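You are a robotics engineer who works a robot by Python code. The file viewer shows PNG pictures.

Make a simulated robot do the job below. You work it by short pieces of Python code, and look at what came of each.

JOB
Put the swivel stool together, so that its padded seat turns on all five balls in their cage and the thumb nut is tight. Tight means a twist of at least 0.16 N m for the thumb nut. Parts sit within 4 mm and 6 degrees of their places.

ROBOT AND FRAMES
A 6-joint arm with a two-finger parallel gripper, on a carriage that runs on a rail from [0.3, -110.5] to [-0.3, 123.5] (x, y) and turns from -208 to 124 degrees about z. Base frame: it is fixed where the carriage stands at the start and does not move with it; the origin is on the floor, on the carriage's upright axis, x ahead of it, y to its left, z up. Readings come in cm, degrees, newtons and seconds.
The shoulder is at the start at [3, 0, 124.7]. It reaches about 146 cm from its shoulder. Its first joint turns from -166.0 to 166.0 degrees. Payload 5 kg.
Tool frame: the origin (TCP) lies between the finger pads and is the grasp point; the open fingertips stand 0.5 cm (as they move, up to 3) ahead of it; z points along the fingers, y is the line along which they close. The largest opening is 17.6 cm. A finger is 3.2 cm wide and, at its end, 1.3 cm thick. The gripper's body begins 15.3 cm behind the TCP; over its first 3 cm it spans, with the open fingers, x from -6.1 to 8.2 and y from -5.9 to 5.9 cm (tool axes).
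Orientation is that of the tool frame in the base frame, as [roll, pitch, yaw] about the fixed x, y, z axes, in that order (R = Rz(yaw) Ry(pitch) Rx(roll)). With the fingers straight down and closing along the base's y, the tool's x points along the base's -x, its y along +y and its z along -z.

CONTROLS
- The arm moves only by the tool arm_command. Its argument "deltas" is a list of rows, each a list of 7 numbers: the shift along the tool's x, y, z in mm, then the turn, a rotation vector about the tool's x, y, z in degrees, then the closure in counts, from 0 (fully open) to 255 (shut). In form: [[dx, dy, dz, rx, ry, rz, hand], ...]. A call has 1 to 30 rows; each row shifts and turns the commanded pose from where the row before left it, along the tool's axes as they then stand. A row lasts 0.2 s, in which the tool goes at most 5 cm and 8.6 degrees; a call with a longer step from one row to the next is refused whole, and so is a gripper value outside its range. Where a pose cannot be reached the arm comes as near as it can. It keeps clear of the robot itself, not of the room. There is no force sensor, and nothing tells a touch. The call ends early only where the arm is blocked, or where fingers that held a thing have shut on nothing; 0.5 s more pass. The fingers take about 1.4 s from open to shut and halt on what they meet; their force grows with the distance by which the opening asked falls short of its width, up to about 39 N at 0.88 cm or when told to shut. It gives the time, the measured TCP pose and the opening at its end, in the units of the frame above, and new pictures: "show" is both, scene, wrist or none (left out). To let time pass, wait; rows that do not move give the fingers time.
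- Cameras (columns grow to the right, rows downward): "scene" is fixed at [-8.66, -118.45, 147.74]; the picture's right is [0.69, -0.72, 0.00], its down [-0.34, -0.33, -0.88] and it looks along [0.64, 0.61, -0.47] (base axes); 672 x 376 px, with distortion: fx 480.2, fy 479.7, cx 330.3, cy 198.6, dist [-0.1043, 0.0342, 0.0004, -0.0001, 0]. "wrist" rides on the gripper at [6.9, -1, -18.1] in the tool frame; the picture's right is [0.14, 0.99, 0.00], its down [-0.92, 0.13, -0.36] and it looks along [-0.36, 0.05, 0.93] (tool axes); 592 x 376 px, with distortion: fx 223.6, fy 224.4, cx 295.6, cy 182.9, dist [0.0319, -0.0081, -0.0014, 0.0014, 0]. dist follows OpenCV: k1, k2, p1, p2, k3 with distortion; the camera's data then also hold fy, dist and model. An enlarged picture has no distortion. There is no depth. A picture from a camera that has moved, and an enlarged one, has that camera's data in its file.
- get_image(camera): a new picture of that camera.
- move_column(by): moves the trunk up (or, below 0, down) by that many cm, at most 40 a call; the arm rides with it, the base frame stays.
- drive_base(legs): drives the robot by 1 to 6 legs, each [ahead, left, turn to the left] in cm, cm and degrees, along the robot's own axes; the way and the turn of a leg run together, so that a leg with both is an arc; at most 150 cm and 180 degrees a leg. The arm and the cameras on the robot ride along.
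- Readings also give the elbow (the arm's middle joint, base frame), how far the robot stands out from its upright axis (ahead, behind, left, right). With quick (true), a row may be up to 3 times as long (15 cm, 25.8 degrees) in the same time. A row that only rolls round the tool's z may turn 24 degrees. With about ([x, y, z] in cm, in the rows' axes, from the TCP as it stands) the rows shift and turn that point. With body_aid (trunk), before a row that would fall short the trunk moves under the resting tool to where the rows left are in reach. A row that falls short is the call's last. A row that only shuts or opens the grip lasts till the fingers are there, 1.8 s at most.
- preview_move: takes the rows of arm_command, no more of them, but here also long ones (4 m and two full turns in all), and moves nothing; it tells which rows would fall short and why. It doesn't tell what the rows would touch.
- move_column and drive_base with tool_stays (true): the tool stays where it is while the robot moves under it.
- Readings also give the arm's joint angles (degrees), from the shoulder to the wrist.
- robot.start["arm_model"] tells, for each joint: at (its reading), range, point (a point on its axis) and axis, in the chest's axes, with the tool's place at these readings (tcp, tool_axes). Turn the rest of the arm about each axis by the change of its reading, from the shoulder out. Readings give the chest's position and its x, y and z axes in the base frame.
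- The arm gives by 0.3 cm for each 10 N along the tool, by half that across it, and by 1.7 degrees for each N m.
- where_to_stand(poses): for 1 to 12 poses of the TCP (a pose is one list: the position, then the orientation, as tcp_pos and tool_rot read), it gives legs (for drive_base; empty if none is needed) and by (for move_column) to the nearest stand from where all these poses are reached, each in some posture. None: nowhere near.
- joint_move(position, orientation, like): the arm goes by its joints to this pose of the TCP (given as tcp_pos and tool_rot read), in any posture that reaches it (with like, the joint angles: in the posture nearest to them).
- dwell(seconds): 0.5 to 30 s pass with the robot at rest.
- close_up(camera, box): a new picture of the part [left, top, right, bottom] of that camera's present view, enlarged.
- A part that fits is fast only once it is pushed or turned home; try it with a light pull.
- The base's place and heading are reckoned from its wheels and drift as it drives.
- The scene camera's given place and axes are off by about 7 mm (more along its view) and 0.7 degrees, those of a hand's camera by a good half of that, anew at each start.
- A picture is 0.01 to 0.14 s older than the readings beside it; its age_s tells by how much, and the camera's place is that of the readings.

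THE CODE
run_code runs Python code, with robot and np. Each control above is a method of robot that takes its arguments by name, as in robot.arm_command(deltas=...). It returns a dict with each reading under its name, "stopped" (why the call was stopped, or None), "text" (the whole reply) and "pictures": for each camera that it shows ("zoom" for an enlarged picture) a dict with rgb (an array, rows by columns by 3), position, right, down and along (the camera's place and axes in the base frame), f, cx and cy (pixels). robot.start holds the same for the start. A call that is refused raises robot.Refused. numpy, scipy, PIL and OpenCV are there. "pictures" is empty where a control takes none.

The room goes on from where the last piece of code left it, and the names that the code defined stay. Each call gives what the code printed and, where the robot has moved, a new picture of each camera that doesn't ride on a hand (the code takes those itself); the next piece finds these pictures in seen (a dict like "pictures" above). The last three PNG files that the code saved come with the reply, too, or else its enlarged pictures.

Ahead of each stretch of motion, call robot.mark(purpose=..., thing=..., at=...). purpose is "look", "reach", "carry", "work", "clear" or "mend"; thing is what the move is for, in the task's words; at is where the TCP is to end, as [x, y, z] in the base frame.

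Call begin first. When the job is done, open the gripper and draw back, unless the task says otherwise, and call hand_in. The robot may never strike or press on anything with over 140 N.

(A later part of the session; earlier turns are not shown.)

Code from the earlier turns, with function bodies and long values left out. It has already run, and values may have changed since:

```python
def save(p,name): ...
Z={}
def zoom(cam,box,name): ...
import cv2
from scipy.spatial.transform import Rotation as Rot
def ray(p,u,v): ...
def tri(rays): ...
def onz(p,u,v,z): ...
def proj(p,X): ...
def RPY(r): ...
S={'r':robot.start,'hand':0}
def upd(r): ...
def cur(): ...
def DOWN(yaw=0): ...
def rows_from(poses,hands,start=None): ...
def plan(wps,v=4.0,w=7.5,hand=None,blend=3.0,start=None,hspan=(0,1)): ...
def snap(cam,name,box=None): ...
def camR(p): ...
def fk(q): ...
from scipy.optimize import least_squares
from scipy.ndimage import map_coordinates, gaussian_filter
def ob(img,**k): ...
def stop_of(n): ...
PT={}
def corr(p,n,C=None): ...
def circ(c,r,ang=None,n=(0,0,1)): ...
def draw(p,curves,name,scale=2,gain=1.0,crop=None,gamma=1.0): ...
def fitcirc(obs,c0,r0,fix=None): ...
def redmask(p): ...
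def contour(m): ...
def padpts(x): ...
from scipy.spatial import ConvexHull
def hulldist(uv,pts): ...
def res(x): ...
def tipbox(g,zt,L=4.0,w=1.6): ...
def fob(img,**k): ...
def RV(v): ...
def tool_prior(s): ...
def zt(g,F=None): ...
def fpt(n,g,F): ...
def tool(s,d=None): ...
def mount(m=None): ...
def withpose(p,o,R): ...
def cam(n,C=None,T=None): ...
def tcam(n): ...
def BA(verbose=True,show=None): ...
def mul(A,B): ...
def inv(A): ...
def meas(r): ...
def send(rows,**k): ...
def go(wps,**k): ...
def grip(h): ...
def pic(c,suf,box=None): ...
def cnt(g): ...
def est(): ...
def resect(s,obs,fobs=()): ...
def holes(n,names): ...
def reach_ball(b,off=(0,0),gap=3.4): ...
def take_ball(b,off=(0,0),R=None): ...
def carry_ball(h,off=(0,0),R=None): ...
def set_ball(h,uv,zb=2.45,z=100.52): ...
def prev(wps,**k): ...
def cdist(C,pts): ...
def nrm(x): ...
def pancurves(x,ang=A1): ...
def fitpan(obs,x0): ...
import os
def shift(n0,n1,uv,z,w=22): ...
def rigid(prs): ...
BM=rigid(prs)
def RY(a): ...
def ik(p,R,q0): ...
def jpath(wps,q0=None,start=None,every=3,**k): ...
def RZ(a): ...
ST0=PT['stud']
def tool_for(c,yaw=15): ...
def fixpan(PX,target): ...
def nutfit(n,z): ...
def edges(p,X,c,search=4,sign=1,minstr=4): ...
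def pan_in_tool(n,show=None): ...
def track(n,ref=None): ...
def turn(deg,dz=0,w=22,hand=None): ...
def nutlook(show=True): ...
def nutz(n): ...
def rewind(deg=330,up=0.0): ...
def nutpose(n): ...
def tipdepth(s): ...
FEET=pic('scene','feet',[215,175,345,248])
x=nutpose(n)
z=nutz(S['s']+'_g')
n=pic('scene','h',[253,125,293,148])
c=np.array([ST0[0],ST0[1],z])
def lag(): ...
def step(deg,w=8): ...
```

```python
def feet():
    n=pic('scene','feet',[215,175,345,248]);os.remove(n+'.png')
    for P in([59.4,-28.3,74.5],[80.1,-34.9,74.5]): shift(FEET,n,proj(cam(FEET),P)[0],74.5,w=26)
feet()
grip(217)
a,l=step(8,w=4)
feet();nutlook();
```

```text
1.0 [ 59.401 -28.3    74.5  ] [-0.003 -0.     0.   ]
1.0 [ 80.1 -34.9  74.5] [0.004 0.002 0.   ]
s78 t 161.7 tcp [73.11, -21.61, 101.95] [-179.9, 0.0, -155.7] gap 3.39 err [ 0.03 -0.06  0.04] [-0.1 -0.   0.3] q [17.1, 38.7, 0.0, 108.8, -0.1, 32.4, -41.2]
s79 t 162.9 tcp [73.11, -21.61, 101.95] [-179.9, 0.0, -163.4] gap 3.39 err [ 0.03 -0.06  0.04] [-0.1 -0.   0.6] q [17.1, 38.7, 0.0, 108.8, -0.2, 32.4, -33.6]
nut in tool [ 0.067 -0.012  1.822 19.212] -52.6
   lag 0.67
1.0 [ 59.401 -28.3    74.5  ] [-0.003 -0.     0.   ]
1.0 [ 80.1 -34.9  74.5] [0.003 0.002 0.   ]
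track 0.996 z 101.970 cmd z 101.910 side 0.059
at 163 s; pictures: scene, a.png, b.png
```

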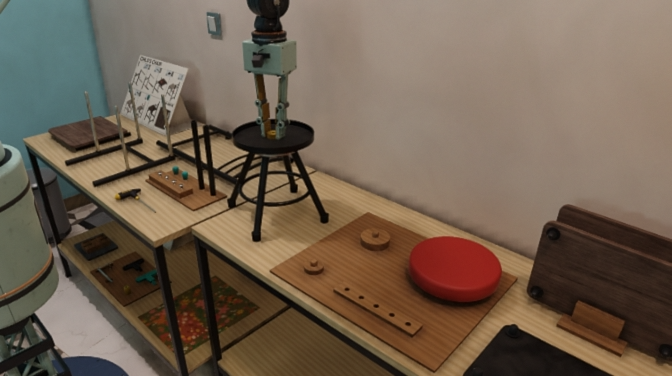

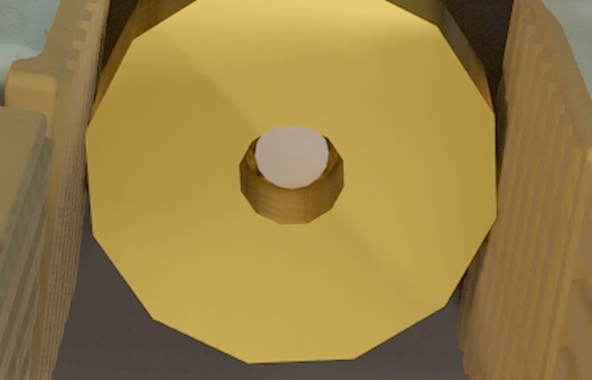

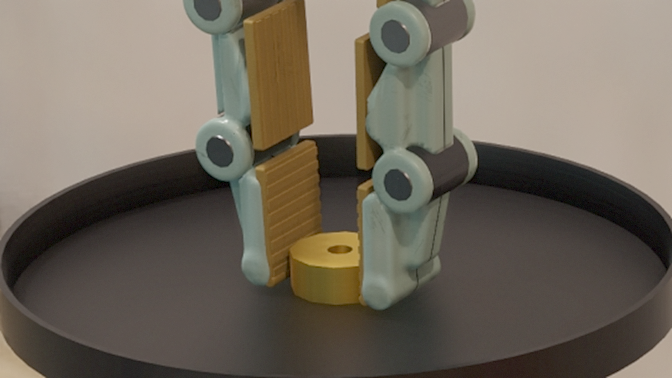

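```python
n0=pic('wrist','w');n0a=S['s']+'_a';os.remove(n0+'.png')
robot.mark(purpose='clear',thing='thumb nut',at=[ST0[0],ST0[1],108])
grip(int(cnt(5.5)))
n1=pic('wrist','w');n=pic('wrist','a',[245,150,345,214]);x=nutpose(n);print('lag',lag())
g0=cv2.cvtColor(Z[n0]['rgb'],cv2.COLOR_RGB2GRAY);g1=cv2.cvtColor(Z[n1]['rgb'],cv2.COLOR_RGB2GRAY)
m=np.ones_like(g0);m[290:]=0;m[130:,150:450]=0
P0=cv2.goodFeaturesToTrack(g0,120,0.03,8,mask=m);P1,st,_=cv2.calcOpticalFlowPyrLK(g0,g1,P0,None,winSize=(13,13))
A=np.array([ray(tcam(n0),*p[0])[1] for p in P0]);B=np.array([ray(tcam(n1),*p[0])[1] for p in P1])
da=np.degrees(np.arctan2(B[:,1],B[:,0])-np.arctan2(A[:,1],A[:,0]));print('spring-back',np.percentile(da,[25,50,75]),Rot.align_vectors(B,A)[0].as_rotvec(degrees=True))
```

```text
s80 t 164.4 tcp [73.03, -21.6, 102.07] [-179.9, 0.0, -163.8] gap 5.5 err [-0.05 -0.05  0.16] [-0.1 -0.   0.2] q [17.1, 38.7, 0.0, 108.8, -0.2, 32.5, -33.1]
nut in tool [  0.085  -0.009   1.895 -11.191] -54.0
lag 0.153440939953938
spring-back [-0.543 -0.482 -0.431] [ 0.09   0.032 -0.482]
at 164 s; pictures: scene, s80_w.png, s80_a.png
```

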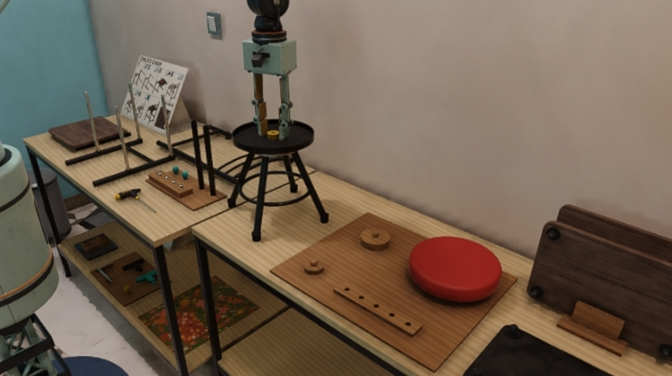

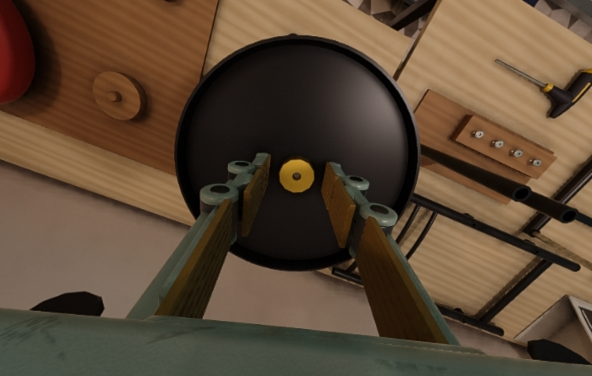

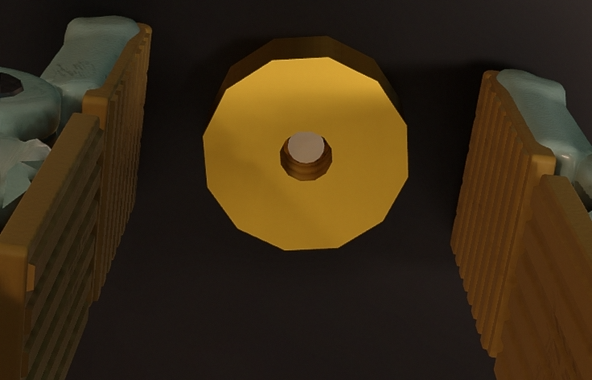

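```python
NP=pic('scene','pad',[398,230,528,310])
def rededge(n,step=5,excl=None):
    im=Z[n]['rgb'].astype(float);q=gaussian_filter((im[...,0]+1)/(im.sum(2)+6),0.7);m=(q>0.66).astype(np.uint8);c=contour(m)[::step]
    h,w=m.shape;c=c[(c[:,0]>2)&(c[:,0]<w-3)&(c[:,1]>2)&(c[:,1]<h-3)]
    return c if excl is None else c[~excl(c)]
EV=[('pad',rededge('pad')),('s1_c',rededge('s1_c',4,lambda c:(c[:,0]<140)&(c[:,1]<160))),('s0_b',rededge('s0_b')),('s33_p',rededge('s33_p')),('s27_a',rededge('s27_a',3,lambda c:(c[:,0]<205)|(c[:,0]>345)))]
def res(x): return np.concatenate([hulldist(proj(cam(n),padpts(x)),c)+0.5 for n,c in EV]+[[(x[5]-.8)*2,(x[6]-.5)*2]])
s=least_squares(res,[80.7,-77.7,76.7,80.2,11,.8,.5],loss='cauchy');print(s.x,np.median(np.abs(s.fun)),np.sqrt(np.diag(np.linalg.inv(s.jac.T@s.jac))));PAD=s.x
c=rededge(NP);s=least_squares(lambda y:hulldist(proj(cam(NP),padpts([*y,*PAD[2:]])),c)+.5,PAD[:2],loss='cauchy');print('now',s.x,BM([*PAD[:2],0]));PADN=np.array([*s.x,*PAD[2:]])
def hullcurve(p,X):
    return X[ConvexHull(proj(p,X)).vertices]
draw(cam('s33_p'),[hullcurve(cam('s33_p'),padpts(PAD))],'a.png',gamma=.6);draw(cam(NP),[hullcurve(cam(NP),padpts(PADN))],'b.png',gamma=.6);
```

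```text
[ 80.824 -77.81   75.97   80.4    10.838   0.382   1.731] 0.7115690614442087 [0.017 0.008 0.084 0.048 0.018 0.101 0.162]
now [ 80.531 -77.713] [ 80.505 -77.763   0.   ]
at 164 s; pictures: s80_pad.png, a.png, b.png
```

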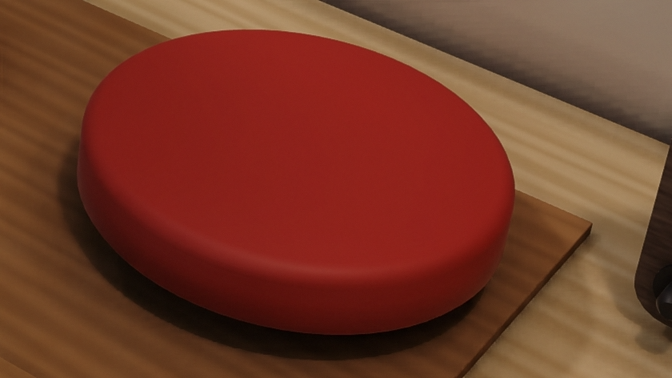

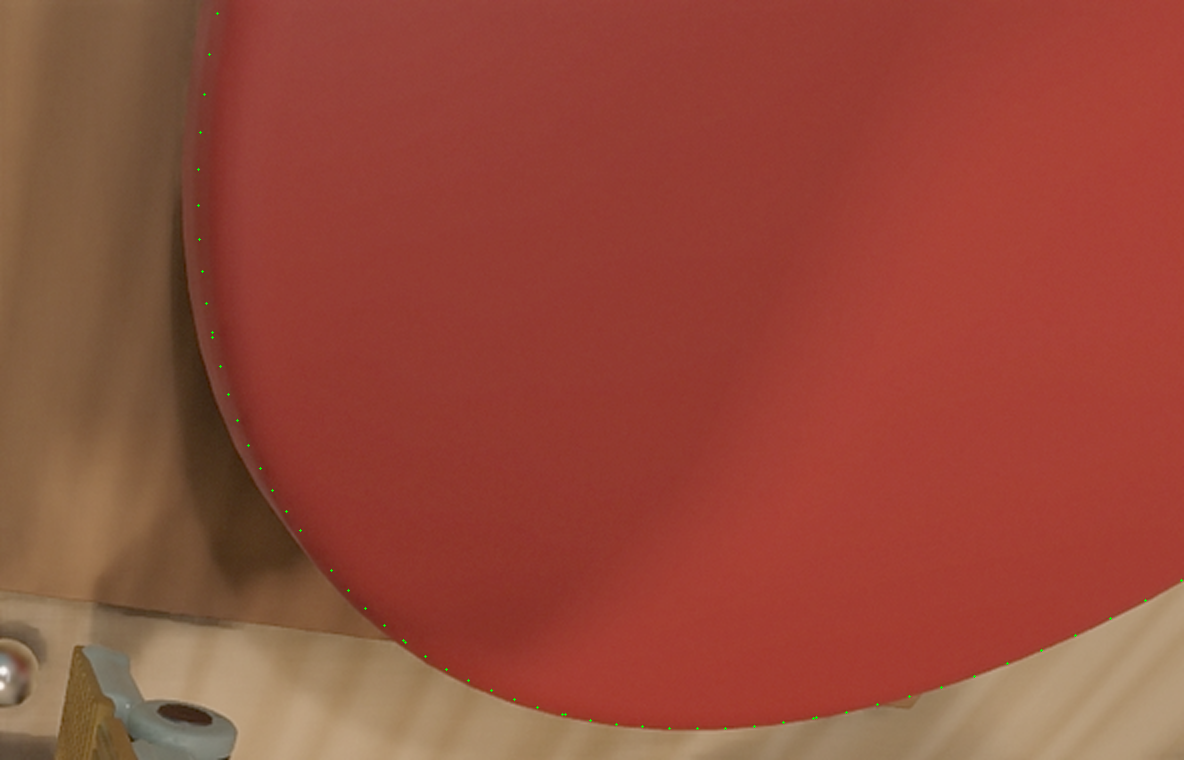

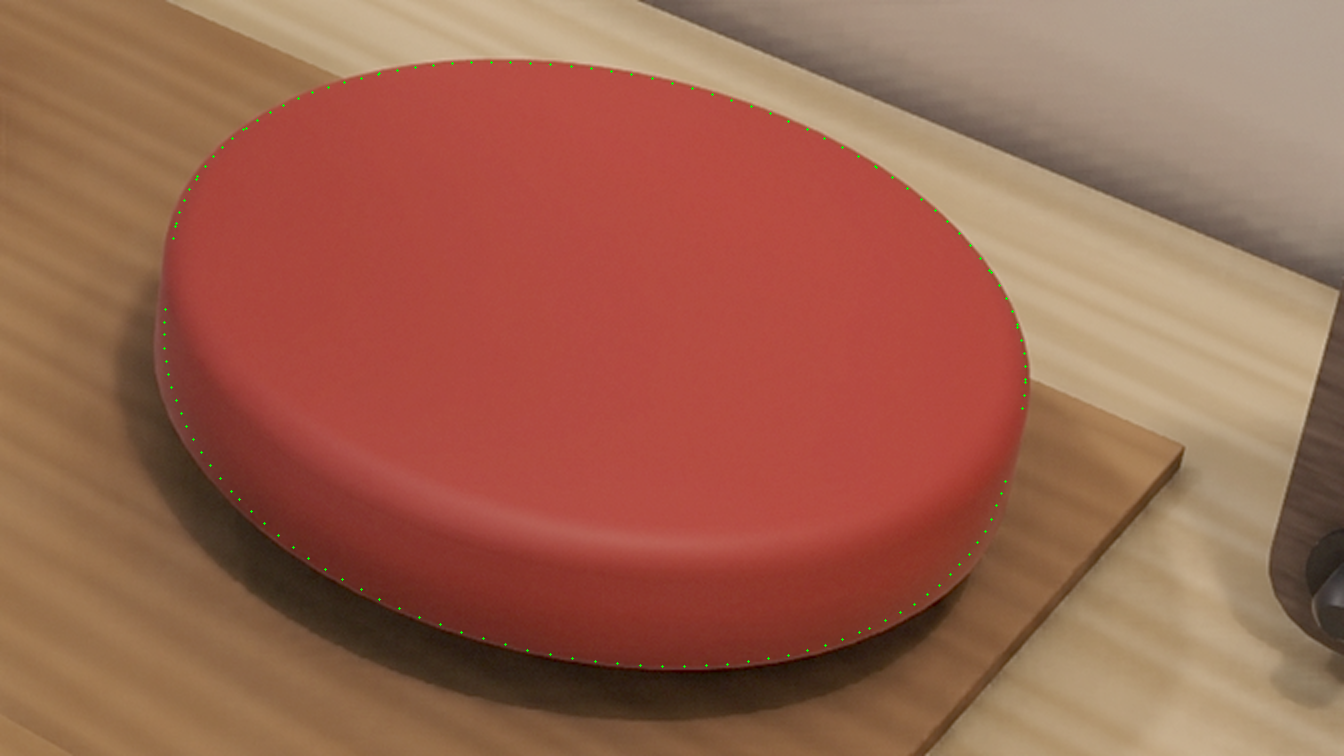

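```python
SH=np.array([-0.32,0.05,0])
EM=[('s33_p',np.array([(196,0),(186,100),(182,200),(197,320),(240,457),(300,552),(398,642),(520,702),(700,731),(900,701),(1100,624)])/2,1),
    (NP,np.array([(155,345),(163,262),(343,78),(505,58),(800,117),(1030,375),(1008,490),(975,566),(700,671),(400,612),(250,518),(180,430),(200,170)])/2,0),
    ('s1_c',np.array([(25,175),(288.5,195),(170,295.5)]),1),('s27_a',np.array([(270,336.5)]),1),('s0_b',np.array([(285,356)]),1),('s54_p',np.array([(7,205),(455.5,262),(215,53.5)]),0)]
def res(x): return np.concatenate([hulldist(proj(cam(n),padpts(x)-k*SH),c) for n,c,k in EM]+[[(x[5]-.9)*2,(x[6]-.5)*2]])
def padfit():
    s=least_squares(res,[80.4,-77.7,76.7,80.4,11,.8,.5],loss='soft_l1');print(s.x,np.round(s.fun,1),np.sqrt(np.diag(np.linalg.inv(s.jac.T@s.jac))));return s.x
PADN=padfit()
def SIDE(th,yaw=0): return RZ(yaw)*RY(-(90-th))*DOWN(-90)
def tcp_from_tip(tip,th,g,yaw=0):
    R=SIDE(th,yaw);return np.array(tip)-R.apply([0,-g/2,zt(g)]),R
ZB=74.55;TH=21;GP=6.2
tipin=np.array([PADN[0]-PADN[4]+2.4,PADN[1],ZB+1.35]);Gin,Rin=tcp_from_tip(tipin,TH,GP);tv=Rin.apply([0,0,1]);print(Gin)
p,Q=S['cmd']
WP=[([p[0],p[1],109],Q),([66,-52,104],RY(-20)*DOWN(-40)),(Gin-tv*8+[0,0,6],Rin),(Gin-tv*5,Rin)]
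jpath(WP,blend=10,every=2);
```

```text
[ 80.501 -77.737  76.668  81.007  11.059   1.622   0.645] [ 3.2  0.5  0.2 -1.2  0.2  1.3 -0.6 -0.8  1.1  0.5 -1.1 -0.7 -0.8  0.4
 -0.6  1.8  0.2 -1.9  0.3  1.   0.1 -0.8 -1.4 -0.2 -0.2  0.2  0.7 -0.5
  0.1 -0.5  2.4  0.3  1.4  0.3] [0.035 0.021 0.164 0.187 0.035 0.323 0.293]
[ 70.169 -77.737  79.863]
0 [ 73.1 -21.6 103.9] [ 17.  37. 108.   0.  34. -33.] step 2 
2 [ 72.4 -24.3 108.5] [ 20.  34. 108.   2.  37. -33.] step 2 
4 [ 70.7 -31.9 107.3] [ 27.  35. 109.  10.  32. -33.] step 4 
6 [ 68.9 -39.5 106.1] [ 35.  36. 110.  19.  27. -35.] step 5 
8 [ 67.2 -46.9 104.7] [ 41.  37. 110.  31.  24. -38.] step 6 
10 [ 65.9 -53.6 102.5] [ 48.  41. 109.  51.  24. -50.] step 13 
12 [ 65.  -59.5  99.5] [ 55.  46. 106.  72.  32. -67.] step 9 
14 [ 64.3 -65.   96.3] [ 61.  53. 103.  85.  42. -73.] step 5 
16 [ 63.6 -70.6  93. ] [ 66.  60.  98.  93.  52. -73.] step 5 
18 [ 63.  -76.   89.6] [ 69.  67.  92. 100.  61. -70.] step 5 
20 [ 64.8 -77.7  83.5] [ 68.  74.  87. 103.  63. -70.] step 3 
21 [ 65.5 -77.7  81.7] [ 68.  76.  85. 104.  63. -70.] step 2
at 164 s; pictures: none, as the robot has not moved
```

```python
robot.mark(purpose='reach',thing='seat pad',at=list(Gin))
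go(WP,blend=10,w=6,hand=cnt(GP),hspan=(0.2,0.6))
n=pic('wrist','a',[170,70,430,235]);draw(cam(n),[hullcurve(cam(n),padpts(PADN))],'a.png',gamma=.5);os.remove(n+'.png')
pic('wrist','w')
n=pic('scene','g',[350,235,510,325]);draw(cam(n),[],'b.png',gamma=.6);os.remove(n+'.png')
```

```text
s81 t 170.3 tcp [65.52, -77.95, 81.8] [111.1, -0.1, 89.8] gap 6.11 err [ 0.02 -0.21  0.15] [ 0.1  0.1 -0.2] q [68.1, 75.5, 0.0, 85.0, 103.7, 62.9, -69.7]
at 170 s; pictures: scene, a.png, s81_w.png, b.png
```

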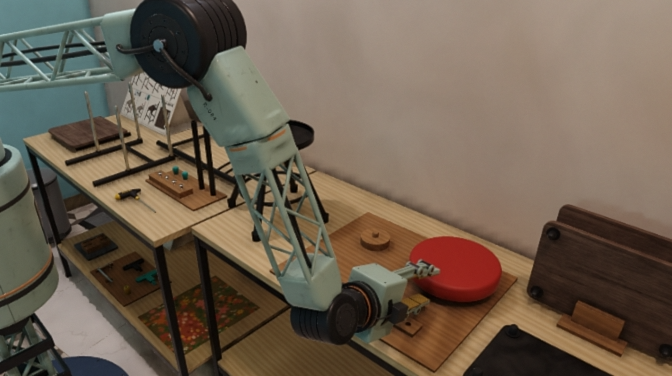

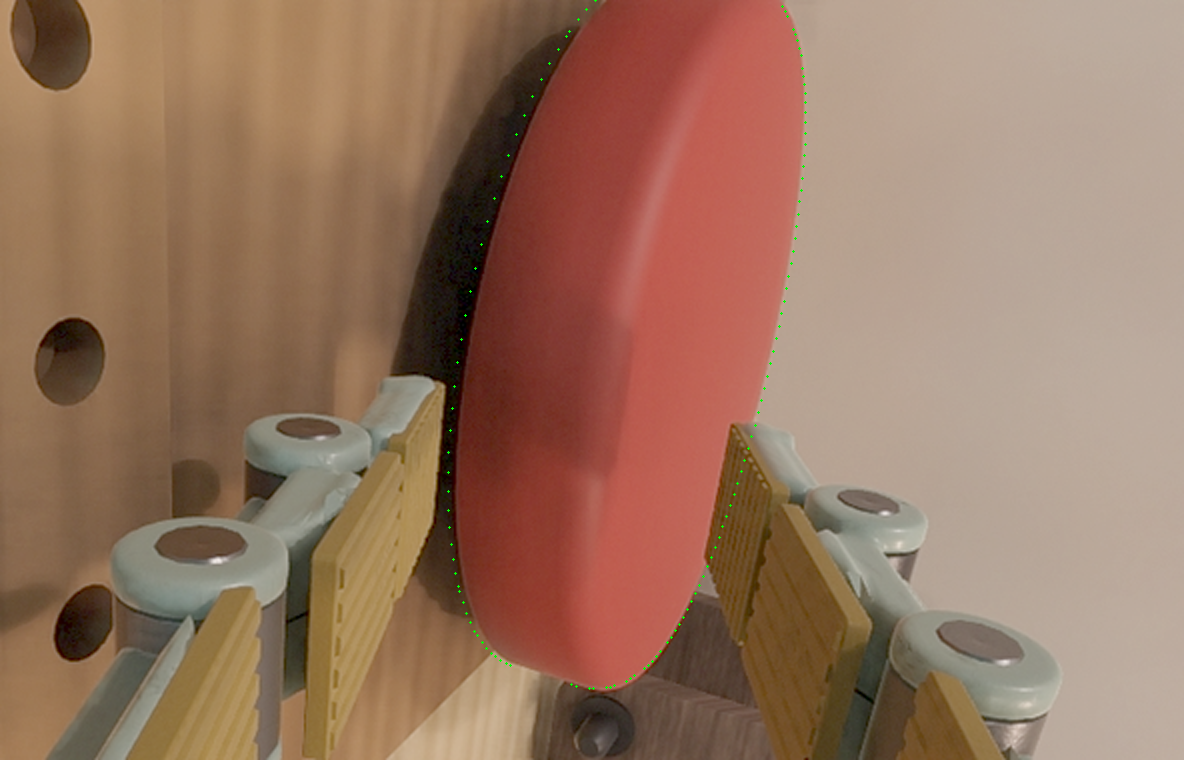

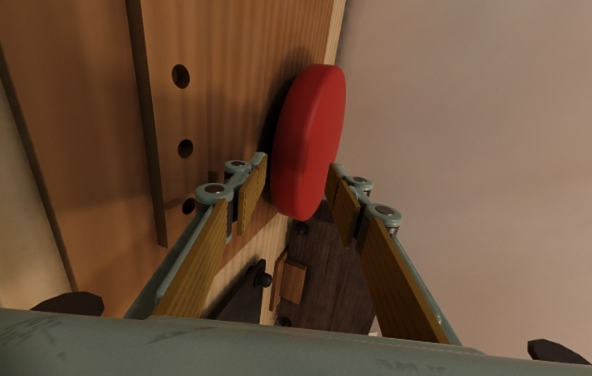

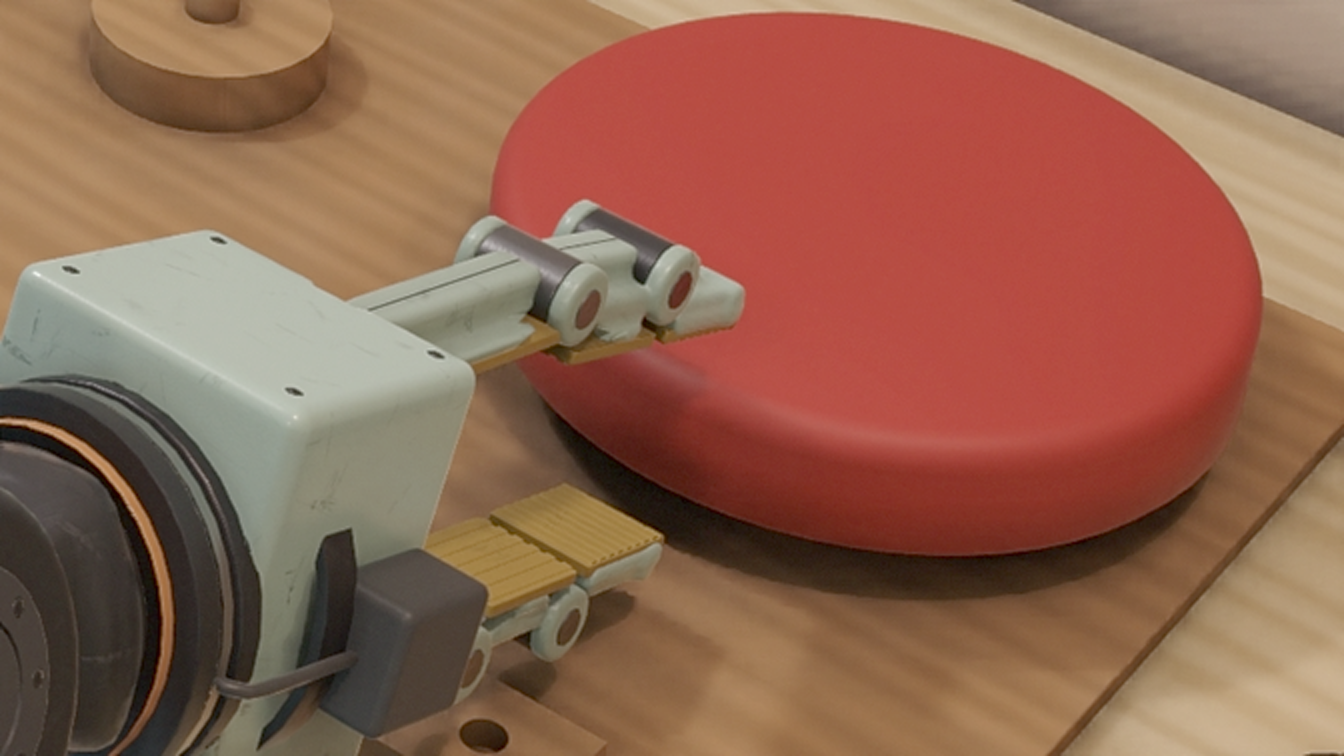

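```python
for k in('r3','r4','r5'): PT[k+'n']=BM(PT[k])
print(proj(cam('s81_a'),[PT['r3n'],PT['r4n'],PT['r5n']]),proj(cam('s81_g'),PT['r5n']))
t,R=resect('s81',[('s81_a','r4n',(34.7,180.5)),('s81_a','r3n',(25.3,17))],[('s81_g','RK',(340,145.5)),('s81_g','RM',(293.7,154.3)),('s81_g','LK',(283.5,313.3))]);print(t,R.as_euler('xyz',degrees=True),t-S['cmd'][0])
EM.append(('s81_a',np.array([(604,0),(548,90),(500,200),(470,340),(458,480),(465,590),(498,655),(600,690),(660,655),(775,340),(797,200),(804,100),(785,5)])/2,0))
PADN=padfit()
draw(cam('s81_a'),[hullcurve(cam('s81_a'),padpts(PADN))],'a.png',gamma=.5);
```

```text
[[ 15.982  12.404]
 [ 26.328 176.977]
 [ 34.501 309.168]] [[241.898 367.799]]
resect [-0.14   0.089 -0.146 -0.036 -0.001  0.005] res [-0.5 -0.6 -0.1  0.5  0.1  0.   0.3  0.7  0.6 -0.2]
[ 65.316 -77.891  81.617] [111.115  -0.04   89.932] [-0.185 -0.155 -0.038]
[ 80.502 -77.722  76.763  80.767  11.05    1.198   0.472] [ 3.2  0.5  0.3 -1.1  0.5  1.8 -0.7 -1.2  0.8  0.5 -0.7 -0.8 -0.8  0.5
  0.1  2.5 -0.1 -1.5  0.4  1.3  0.3 -0.9 -1.7 -1.1 -0.4 -0.   0.6 -0.6
  0.3 -0.7  2.3  0.1  0.3 -1.1  1.5 -0.1 -1.   0.2 -0.1 -0.   0.6  0.1
 -1.  -0.6  0.7  0.6 -0.1] [0.033 0.02  0.092 0.07  0.033 0.156 0.195]
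at 170 s; pictures: a.png
```

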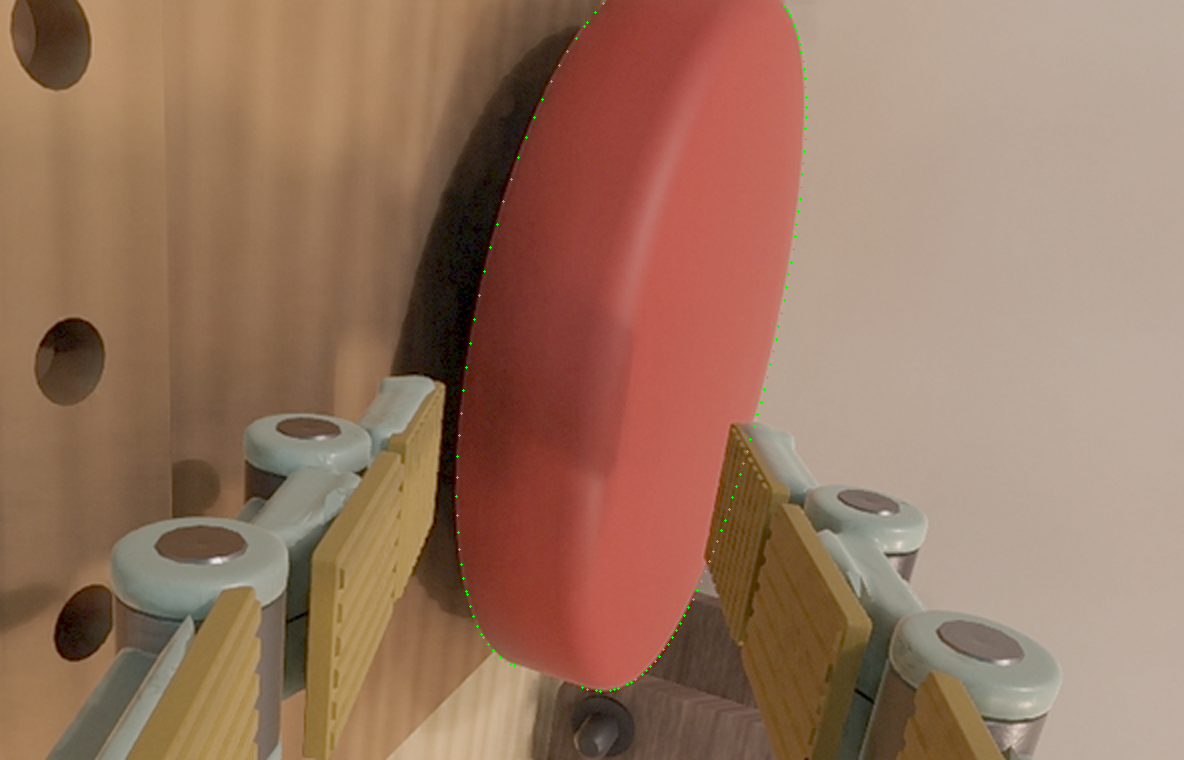

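```python
e=t-S['cmd'][0];g=6.15
def clear(T,g):
    t,R=T;z=zt(g);f=lambda y,zz,r:(t+R.apply([0,y,zz]))[[0,2]]-[0,r+ZB]
    return np.round([f(-g/2-.78,z-.55,.55),f(-g/2-1.77,z-4.45,1.1),f(-g/2-1.9,z-9.45,1.15),f(-5.9,-15.3,0)],2).tolist()
Gin,Rin=tcp_from_tip([72.05,PADN[1],ZB+1.38],TH,g);print(clear((Gin,Rin),g))
robot.mark(purpose='reach',thing='seat pad',at=list(Gin))
go([(Gin-e*[1,.5,1],Rin)],v=1.0)
n=pic('wrist','a',[170,70,430,235]);draw(cam(n),[hullcurve(cam(n),padpts(PADN))],'a.png',gamma=.5);os.remove(n+'.png')
n=pic('scene','g',[370,235,530,325]);draw(cam(n),[hullcurve(cam(n),padpts(PADN))],'b.png',gamma=.6);os.remove(n+'.png')
```

```text
[[71.26, 0.3], [67.26, 0.22], [62.55, 1.84], [53.97, 5.29]]
s82 t 172.1 tcp [70.52, -77.56, 80.05] [111.0, -0.1, 90.1] gap 6.09 err [-0.03  0.08  0.14] [0.1 0.  0.1] q [64.9, 77.7, 0.0, 80.9, 105.7, 61.5, -67.9]
at 172 s; pictures: scene, a.png, b.png
```

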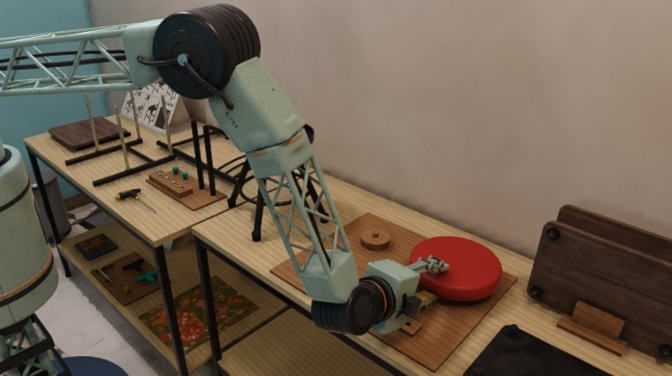

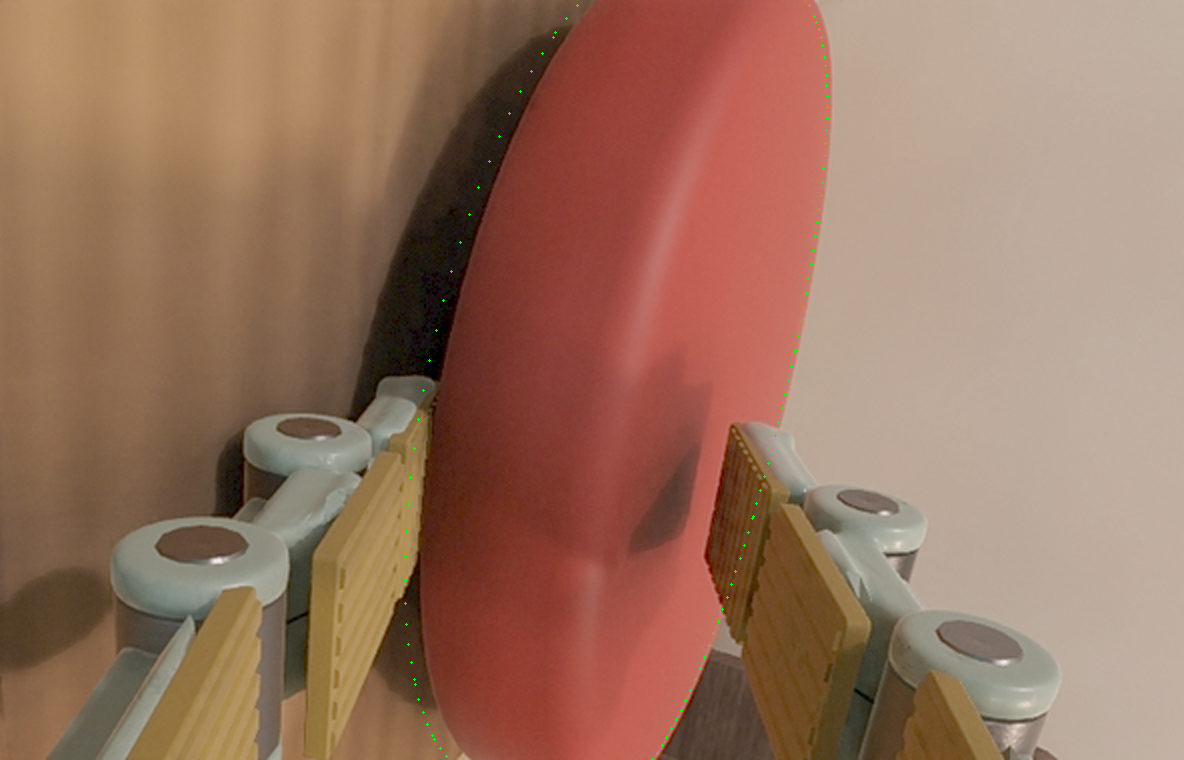

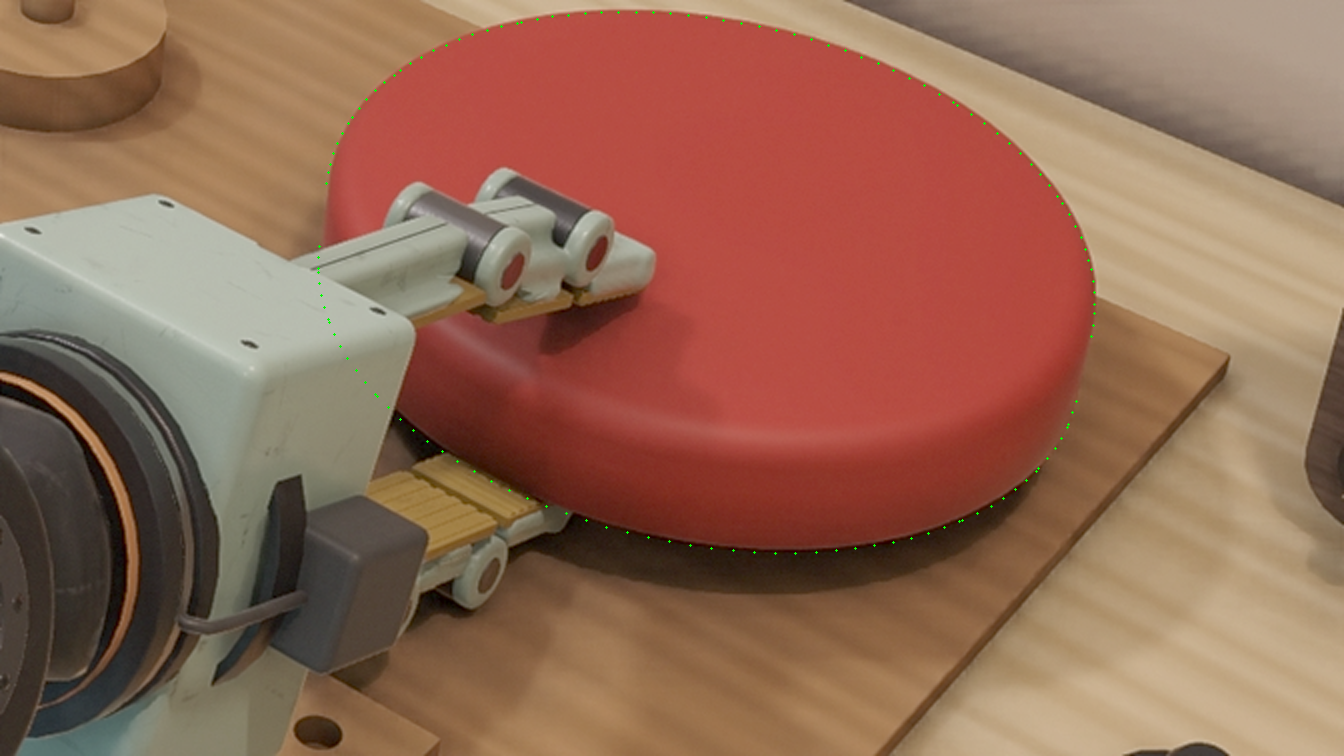

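```python
t,R=resect('s82',[],[('s82_g','RK',(299,127)),('s82_g','RM',(256,136.5)),('s82_g','LK',(244,287.5))]);e=t-S['cmd'][0];print(e)
piv=np.array([84.4,t[1],76.76]);F0=np.array([69.92,t[1],77.23])
Fs=piv+RY(0.8).apply(F0-piv);ft=R.inv().apply(Fs-t);print('fillet centre in tool',ft)
poses=[];hands=[]
for s in np.cumsum([.5,1,1,1,1,1,1,1,.5])/8:
    th=21+(7.3-21)*s;ph=0.8+(8-0.8)*s;g=6.1+(4.3-6.1)*s;Q=SIDE(th);Fc=piv+RY(ph).apply(F0-piv)
    loc=np.array([0,ft[1]+(6.1-g)/2,ft[2]+0.17*s-0.15*s]);T=(Fc-Q.apply(loc),Q);poses.append((T[0]-e*[1,1,1-s],Q));hands.append(cnt(g));print(np.round(T[0],2),clear(T,g))
robot.mark(purpose='reach',thing='seat pad',at=list(poses[-1][0]))
send(rows_from(poses,hands,S['cmd']))
grip(255)
n=pic('wrist','a',[150,40,450,290]);draw(cam(n),[],'a.png',gamma=.5);os.remove(n+'.png')
n=pic('scene','g',[370,228,530,318]);draw(cam(n),[],'b.png',gamma=.6);os.remove(n+'.png')
```

```text
resect [-0.12  -0.004 -0.142  0.016 -0.023 -0.011] res [-0.1 -0.4  0.4 -0.9  0.7 -0.8]
[-0.139  0.086  0.003]
fillet centre in tool [-0.003 -2.487  0.437]
[ 70.36 -77.56  79.98] [[71.35, 0.5], [67.35, 0.36], [62.61, 1.91], [53.96, 5.16]]
[ 70.26 -77.56  80.11] [[71.42, 0.77], [67.41, 0.51], [62.63, 1.92], [53.88, 4.8]]
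[ 70.18 -77.56  80.24] [[71.5, 1.04], [67.48, 0.66], [62.65, 1.93], [53.83, 4.44]]
[ 70.1  -77.56  80.36] [[71.57, 1.31], [67.55, 0.81], [62.69, 1.93], [53.79, 4.08]]
[ 70.03 -77.56  80.48] [[71.65, 1.59], [67.63, 0.97], [62.73, 1.94], [53.78, 3.71]]
[ 69.97 -77.56  80.6 ] [[71.73, 1.86], [67.71, 1.12], [62.79, 1.95], [53.8, 3.34]]
[ 69.93 -77.56  80.71] [[71.81, 2.14], [67.8, 1.28], [62.85, 1.96], [53.84, 2.97]]
[ 69.89 -77.56  80.82] [[71.89, 2.42], [67.88, 1.44], [62.92, 1.97], [53.91, 2.6]]
[ 69.88 -77.56  80.87] [[71.93, 2.56], [67.93, 1.52], [62.96, 1.98], [53.95, 2.42]]
s83 t 174.4 tcp [69.83, -77.67, 80.88] [97.4, 0.0, 90.1] gap 4.44 err [-0.18 -0.03  0.01] [-0.   0.1  0.1] q [66.5, 82.9, 0.0, 77.8, 109.9, 75.4, -71.9]
s84 t 175.3 tcp [69.81, -77.66, 80.84] [97.4, 0.0, 90.1] gap 3.99 err [-0.2  -0.02 -0.03] [-0.   0.1  0.1] q [66.5, 83.0, 0.0, 77.8, 109.9, 75.5, -71.9]
at 175 s; pictures: scene, a.png, b.png
```

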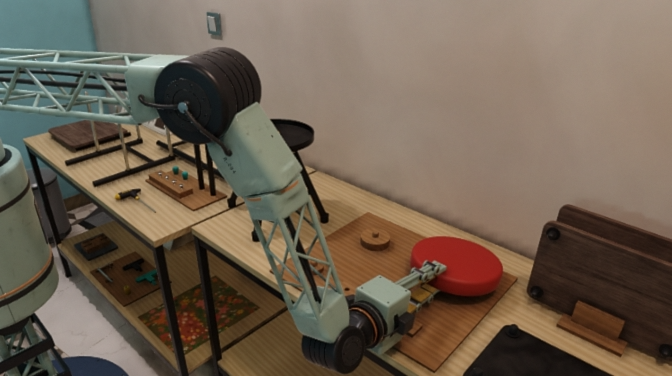

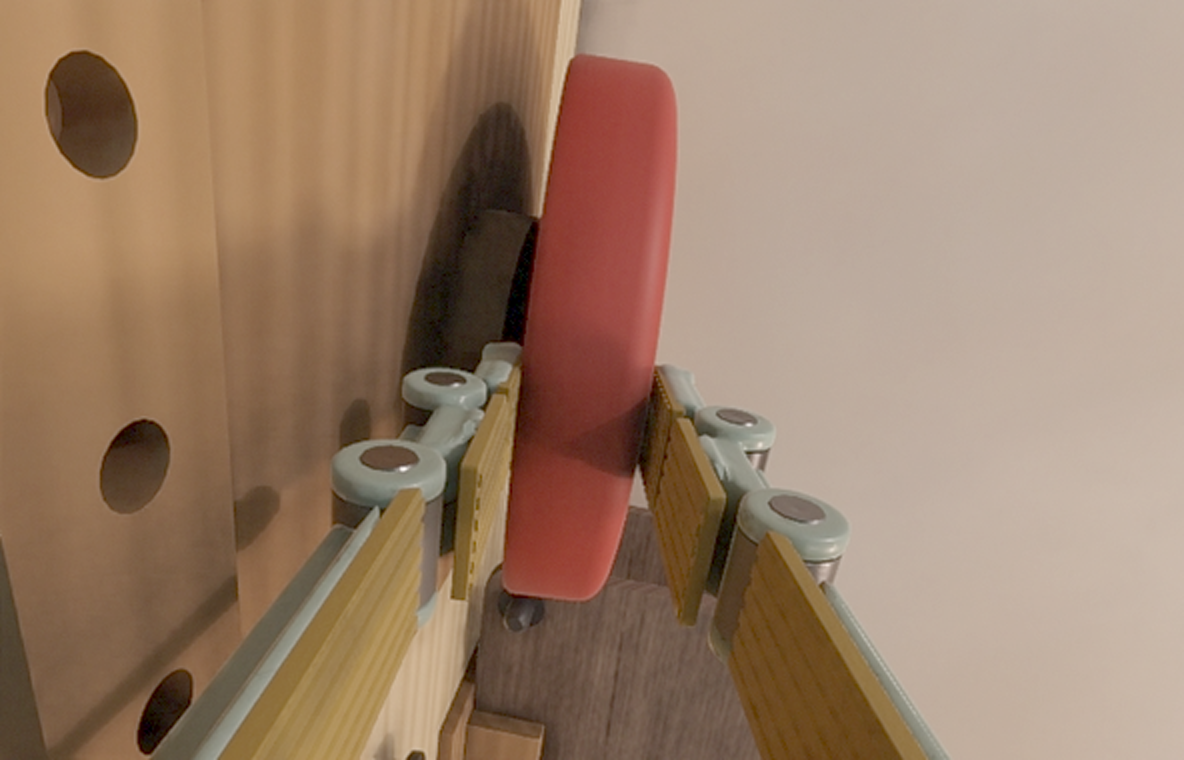

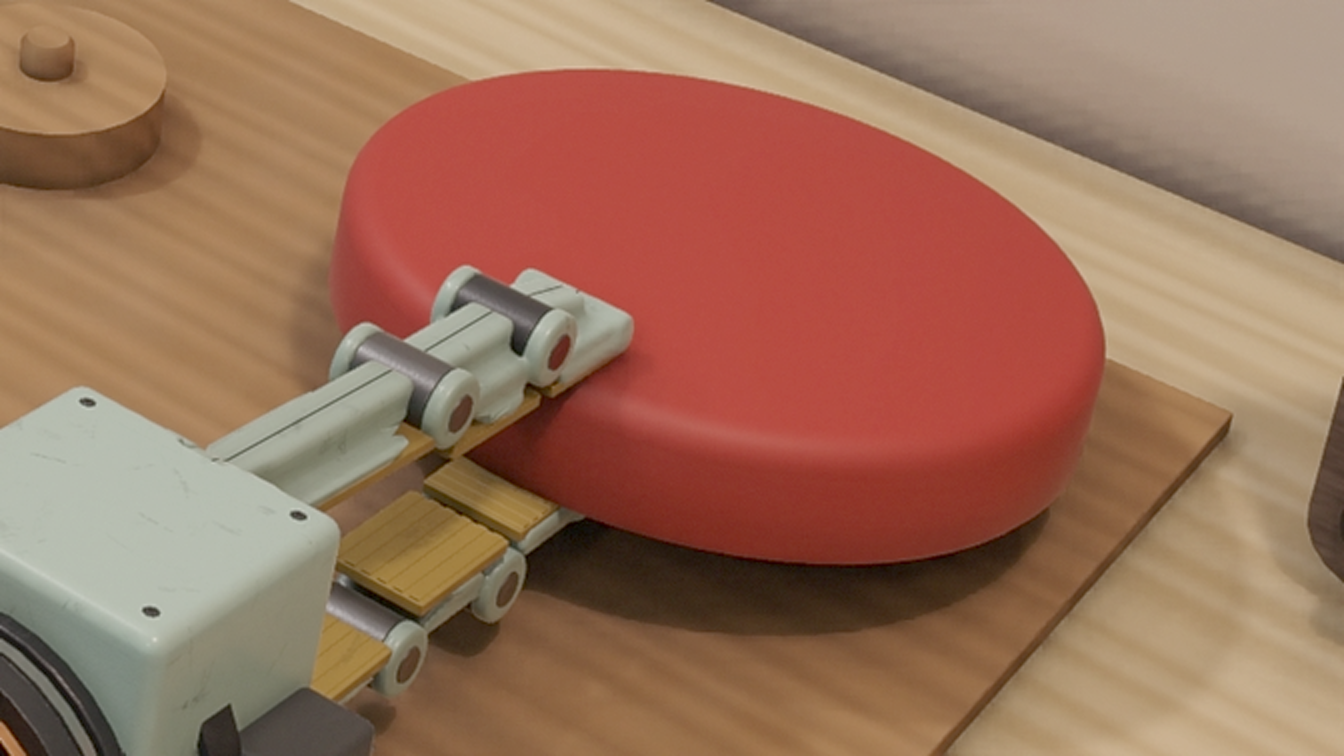

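```python
p,Q=S['cmd']
robot.mark(purpose='carry',thing='seat pad',at=[62.8,-24.3,104.3])
go([(p+[0.1,0,4.5],Q)],v=1.2)
n=pic('wrist','a',[150,40,450,290]);draw(cam(n),[],'a.png',gamma=.5);os.remove(n+'.png')
n=pic('scene','g',[370,215,530,305]);draw(cam(n),[],'b.png',gamma=.6);os.remove(n+'.png')
n=pic('wrist','b',[245,110,325,200]);draw(cam(n),[],'c.png',gamma=.4);os.remove(n+'.png')
```

```text
s85 t 176.8 tcp [69.87, -77.62, 85.46] [97.0, 0.0, 90.0] gap 3.99 err [-0.24  0.02  0.09] [-0.  -0.3 -0. ] q [66.4, 79.3, 0.0, 81.1, 110.2, 75.6, -71.5]
at 177 s; pictures: scene, a.png, b.png, c.png
```

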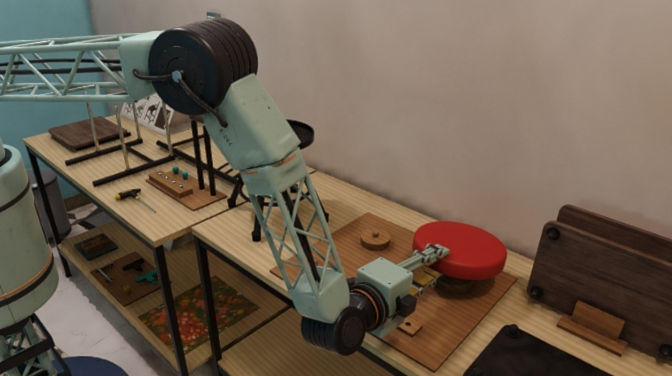

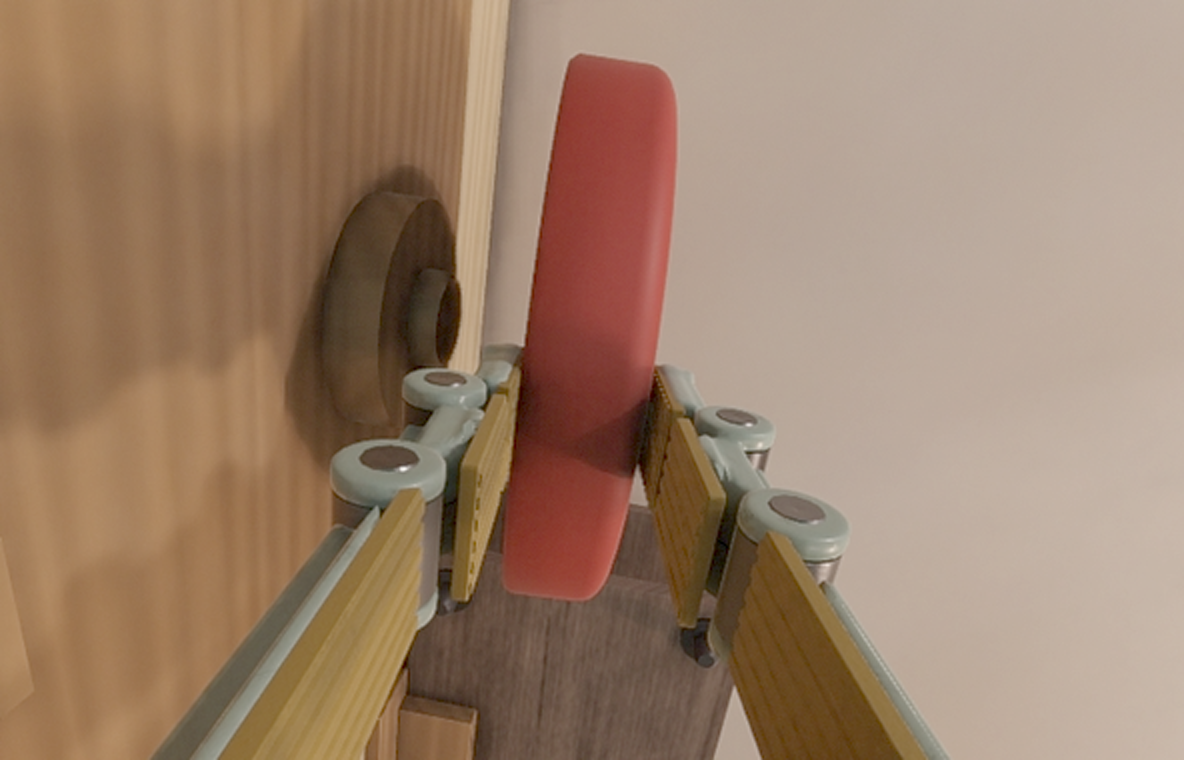

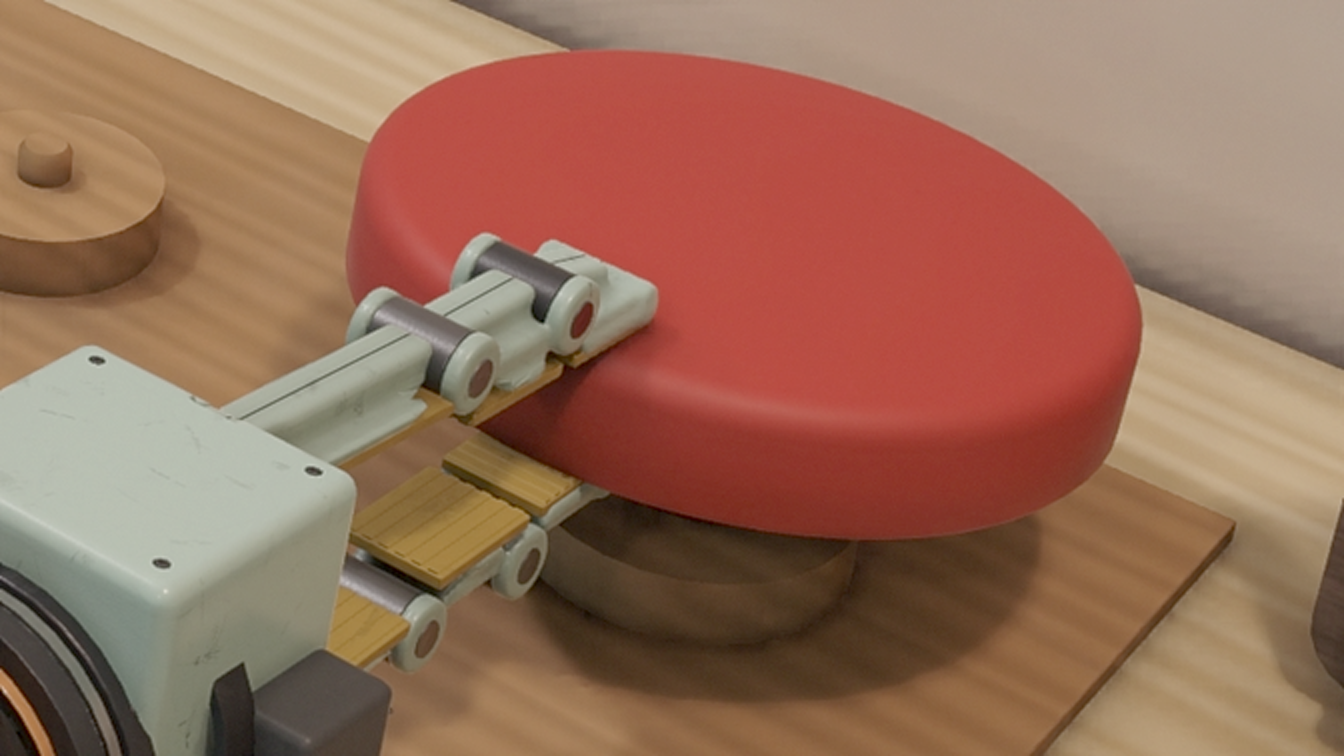

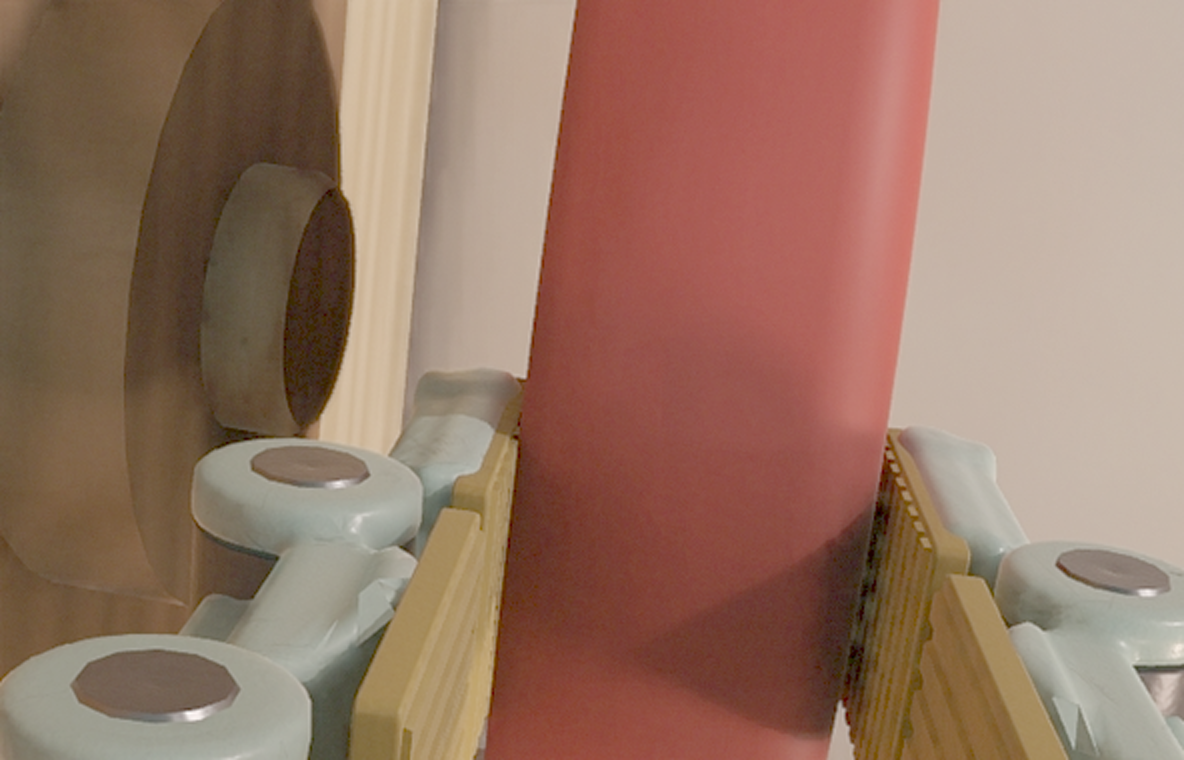

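```python
t,R=resect('s85',[],[('s85_g','RK',(290.5,159.5)),('s85_g','RM',(240.5,189)),('s85_g','LK',(264.7,282)),('s85_g','LM',(213.5,319))])
def padloc(r=11.05,rt=1.2,cb=.35,H=4.0):
    A=np.arange(0,360,2);out=[circ([0,0,H-rt+rt*np.sin(a)],r-rt+rt*np.cos(a),A) for a in np.radians(np.linspace(0,90,7))]
    return np.concatenate(out+[circ([0,0,0],r-cb,A),circ([0,0,cb],r,A)])
WPTS=np.array([(580,53.5),(620,58),(655,64),(673,92),(678,150),(667,280),(625,520),(606,580),(588,600),(545,598),(512,593),(504,578),(508,500),(531,300),(548,170),(568,66)])/2
SPTS=np.array([(346,268),(357,198),(385,125),(570,51),(640,51),(850,91),(1050,190),(1137,290),(1142,335),(1120,435),(1085,481),(880,540),(700,519),(600,491),(500,441)])/2
def res(x):
    X=x[:3]+RV(np.array([x[3],x[4],0])).apply(padloc(*x[5:8]));return np.concatenate([hulldist(proj(cam('s85_a'),X),WPTS),hulldist(proj(cam('s85_g'),X),SPTS)])
s=least_squares(res,[80.5,-77.7,82,0.1,7,11.05,1.2,.35],loss='soft_l1');print(s.x,np.round(s.fun,1));x=s.x
PL=padloc(*x[5:8]);PR=x[5:8].copy()
PADT=mul(inv((t,R)),(x[:3],RV(np.array([x[3],x[4],0]))));print(PADT[0],PADT[1].apply([0,0,1]))
print('peg r',fitcirc([(cam('s85_b'),np.array([(337,187),(305,430),(284,340),(356,260)])/2)],[80.5,-77.7,78.2],1.8,{0:80.5}))
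PANX=fitpan([(cam('s53_g'),'rim',[(555.5,135),(335,62.5),(320,226),(98.5,155)]),(cam('s53_h'),'c',np.array([344.5,200.5]))],[73,-21.55,98.56,.01,.01])
```

```text
resect [-0.08  -0.018 -0.11   0.007 -0.024  0.001] res [ 0.4 -0.4 -0.  -0.6 -0.  -0.2  0.1 -0.3]
[ 80.88  -77.817  81.979   0.034   7.017  11.04    1.311   0.108] [ 0.2  1.   1.9  0.1 -0.4 -1.1 -1.   0.4  1.3 -0.1 -0.7 -1.3 -0.4 -0.5
 -0.1 -1.2 -0.6 -0.6 -0.9  0.2  0.1 -0.7 -1.2  1.1 -0.3  0.9 -2.4  0.
  0.9  2.  -0.2]
[-0.155 -1.99  11.42 ] [-0.001  1.     0.   ]
peg r (array([ 80.5  , -77.702,  78.122,   1.919]), 0.3245087778676476)
pan [ 72.908 -21.668  98.672  -0.019  -0.334] res [ 0.1 -1.9  1.   0.   0.   0.3]
at 177 s; pictures: none, as the robot has not moved
```

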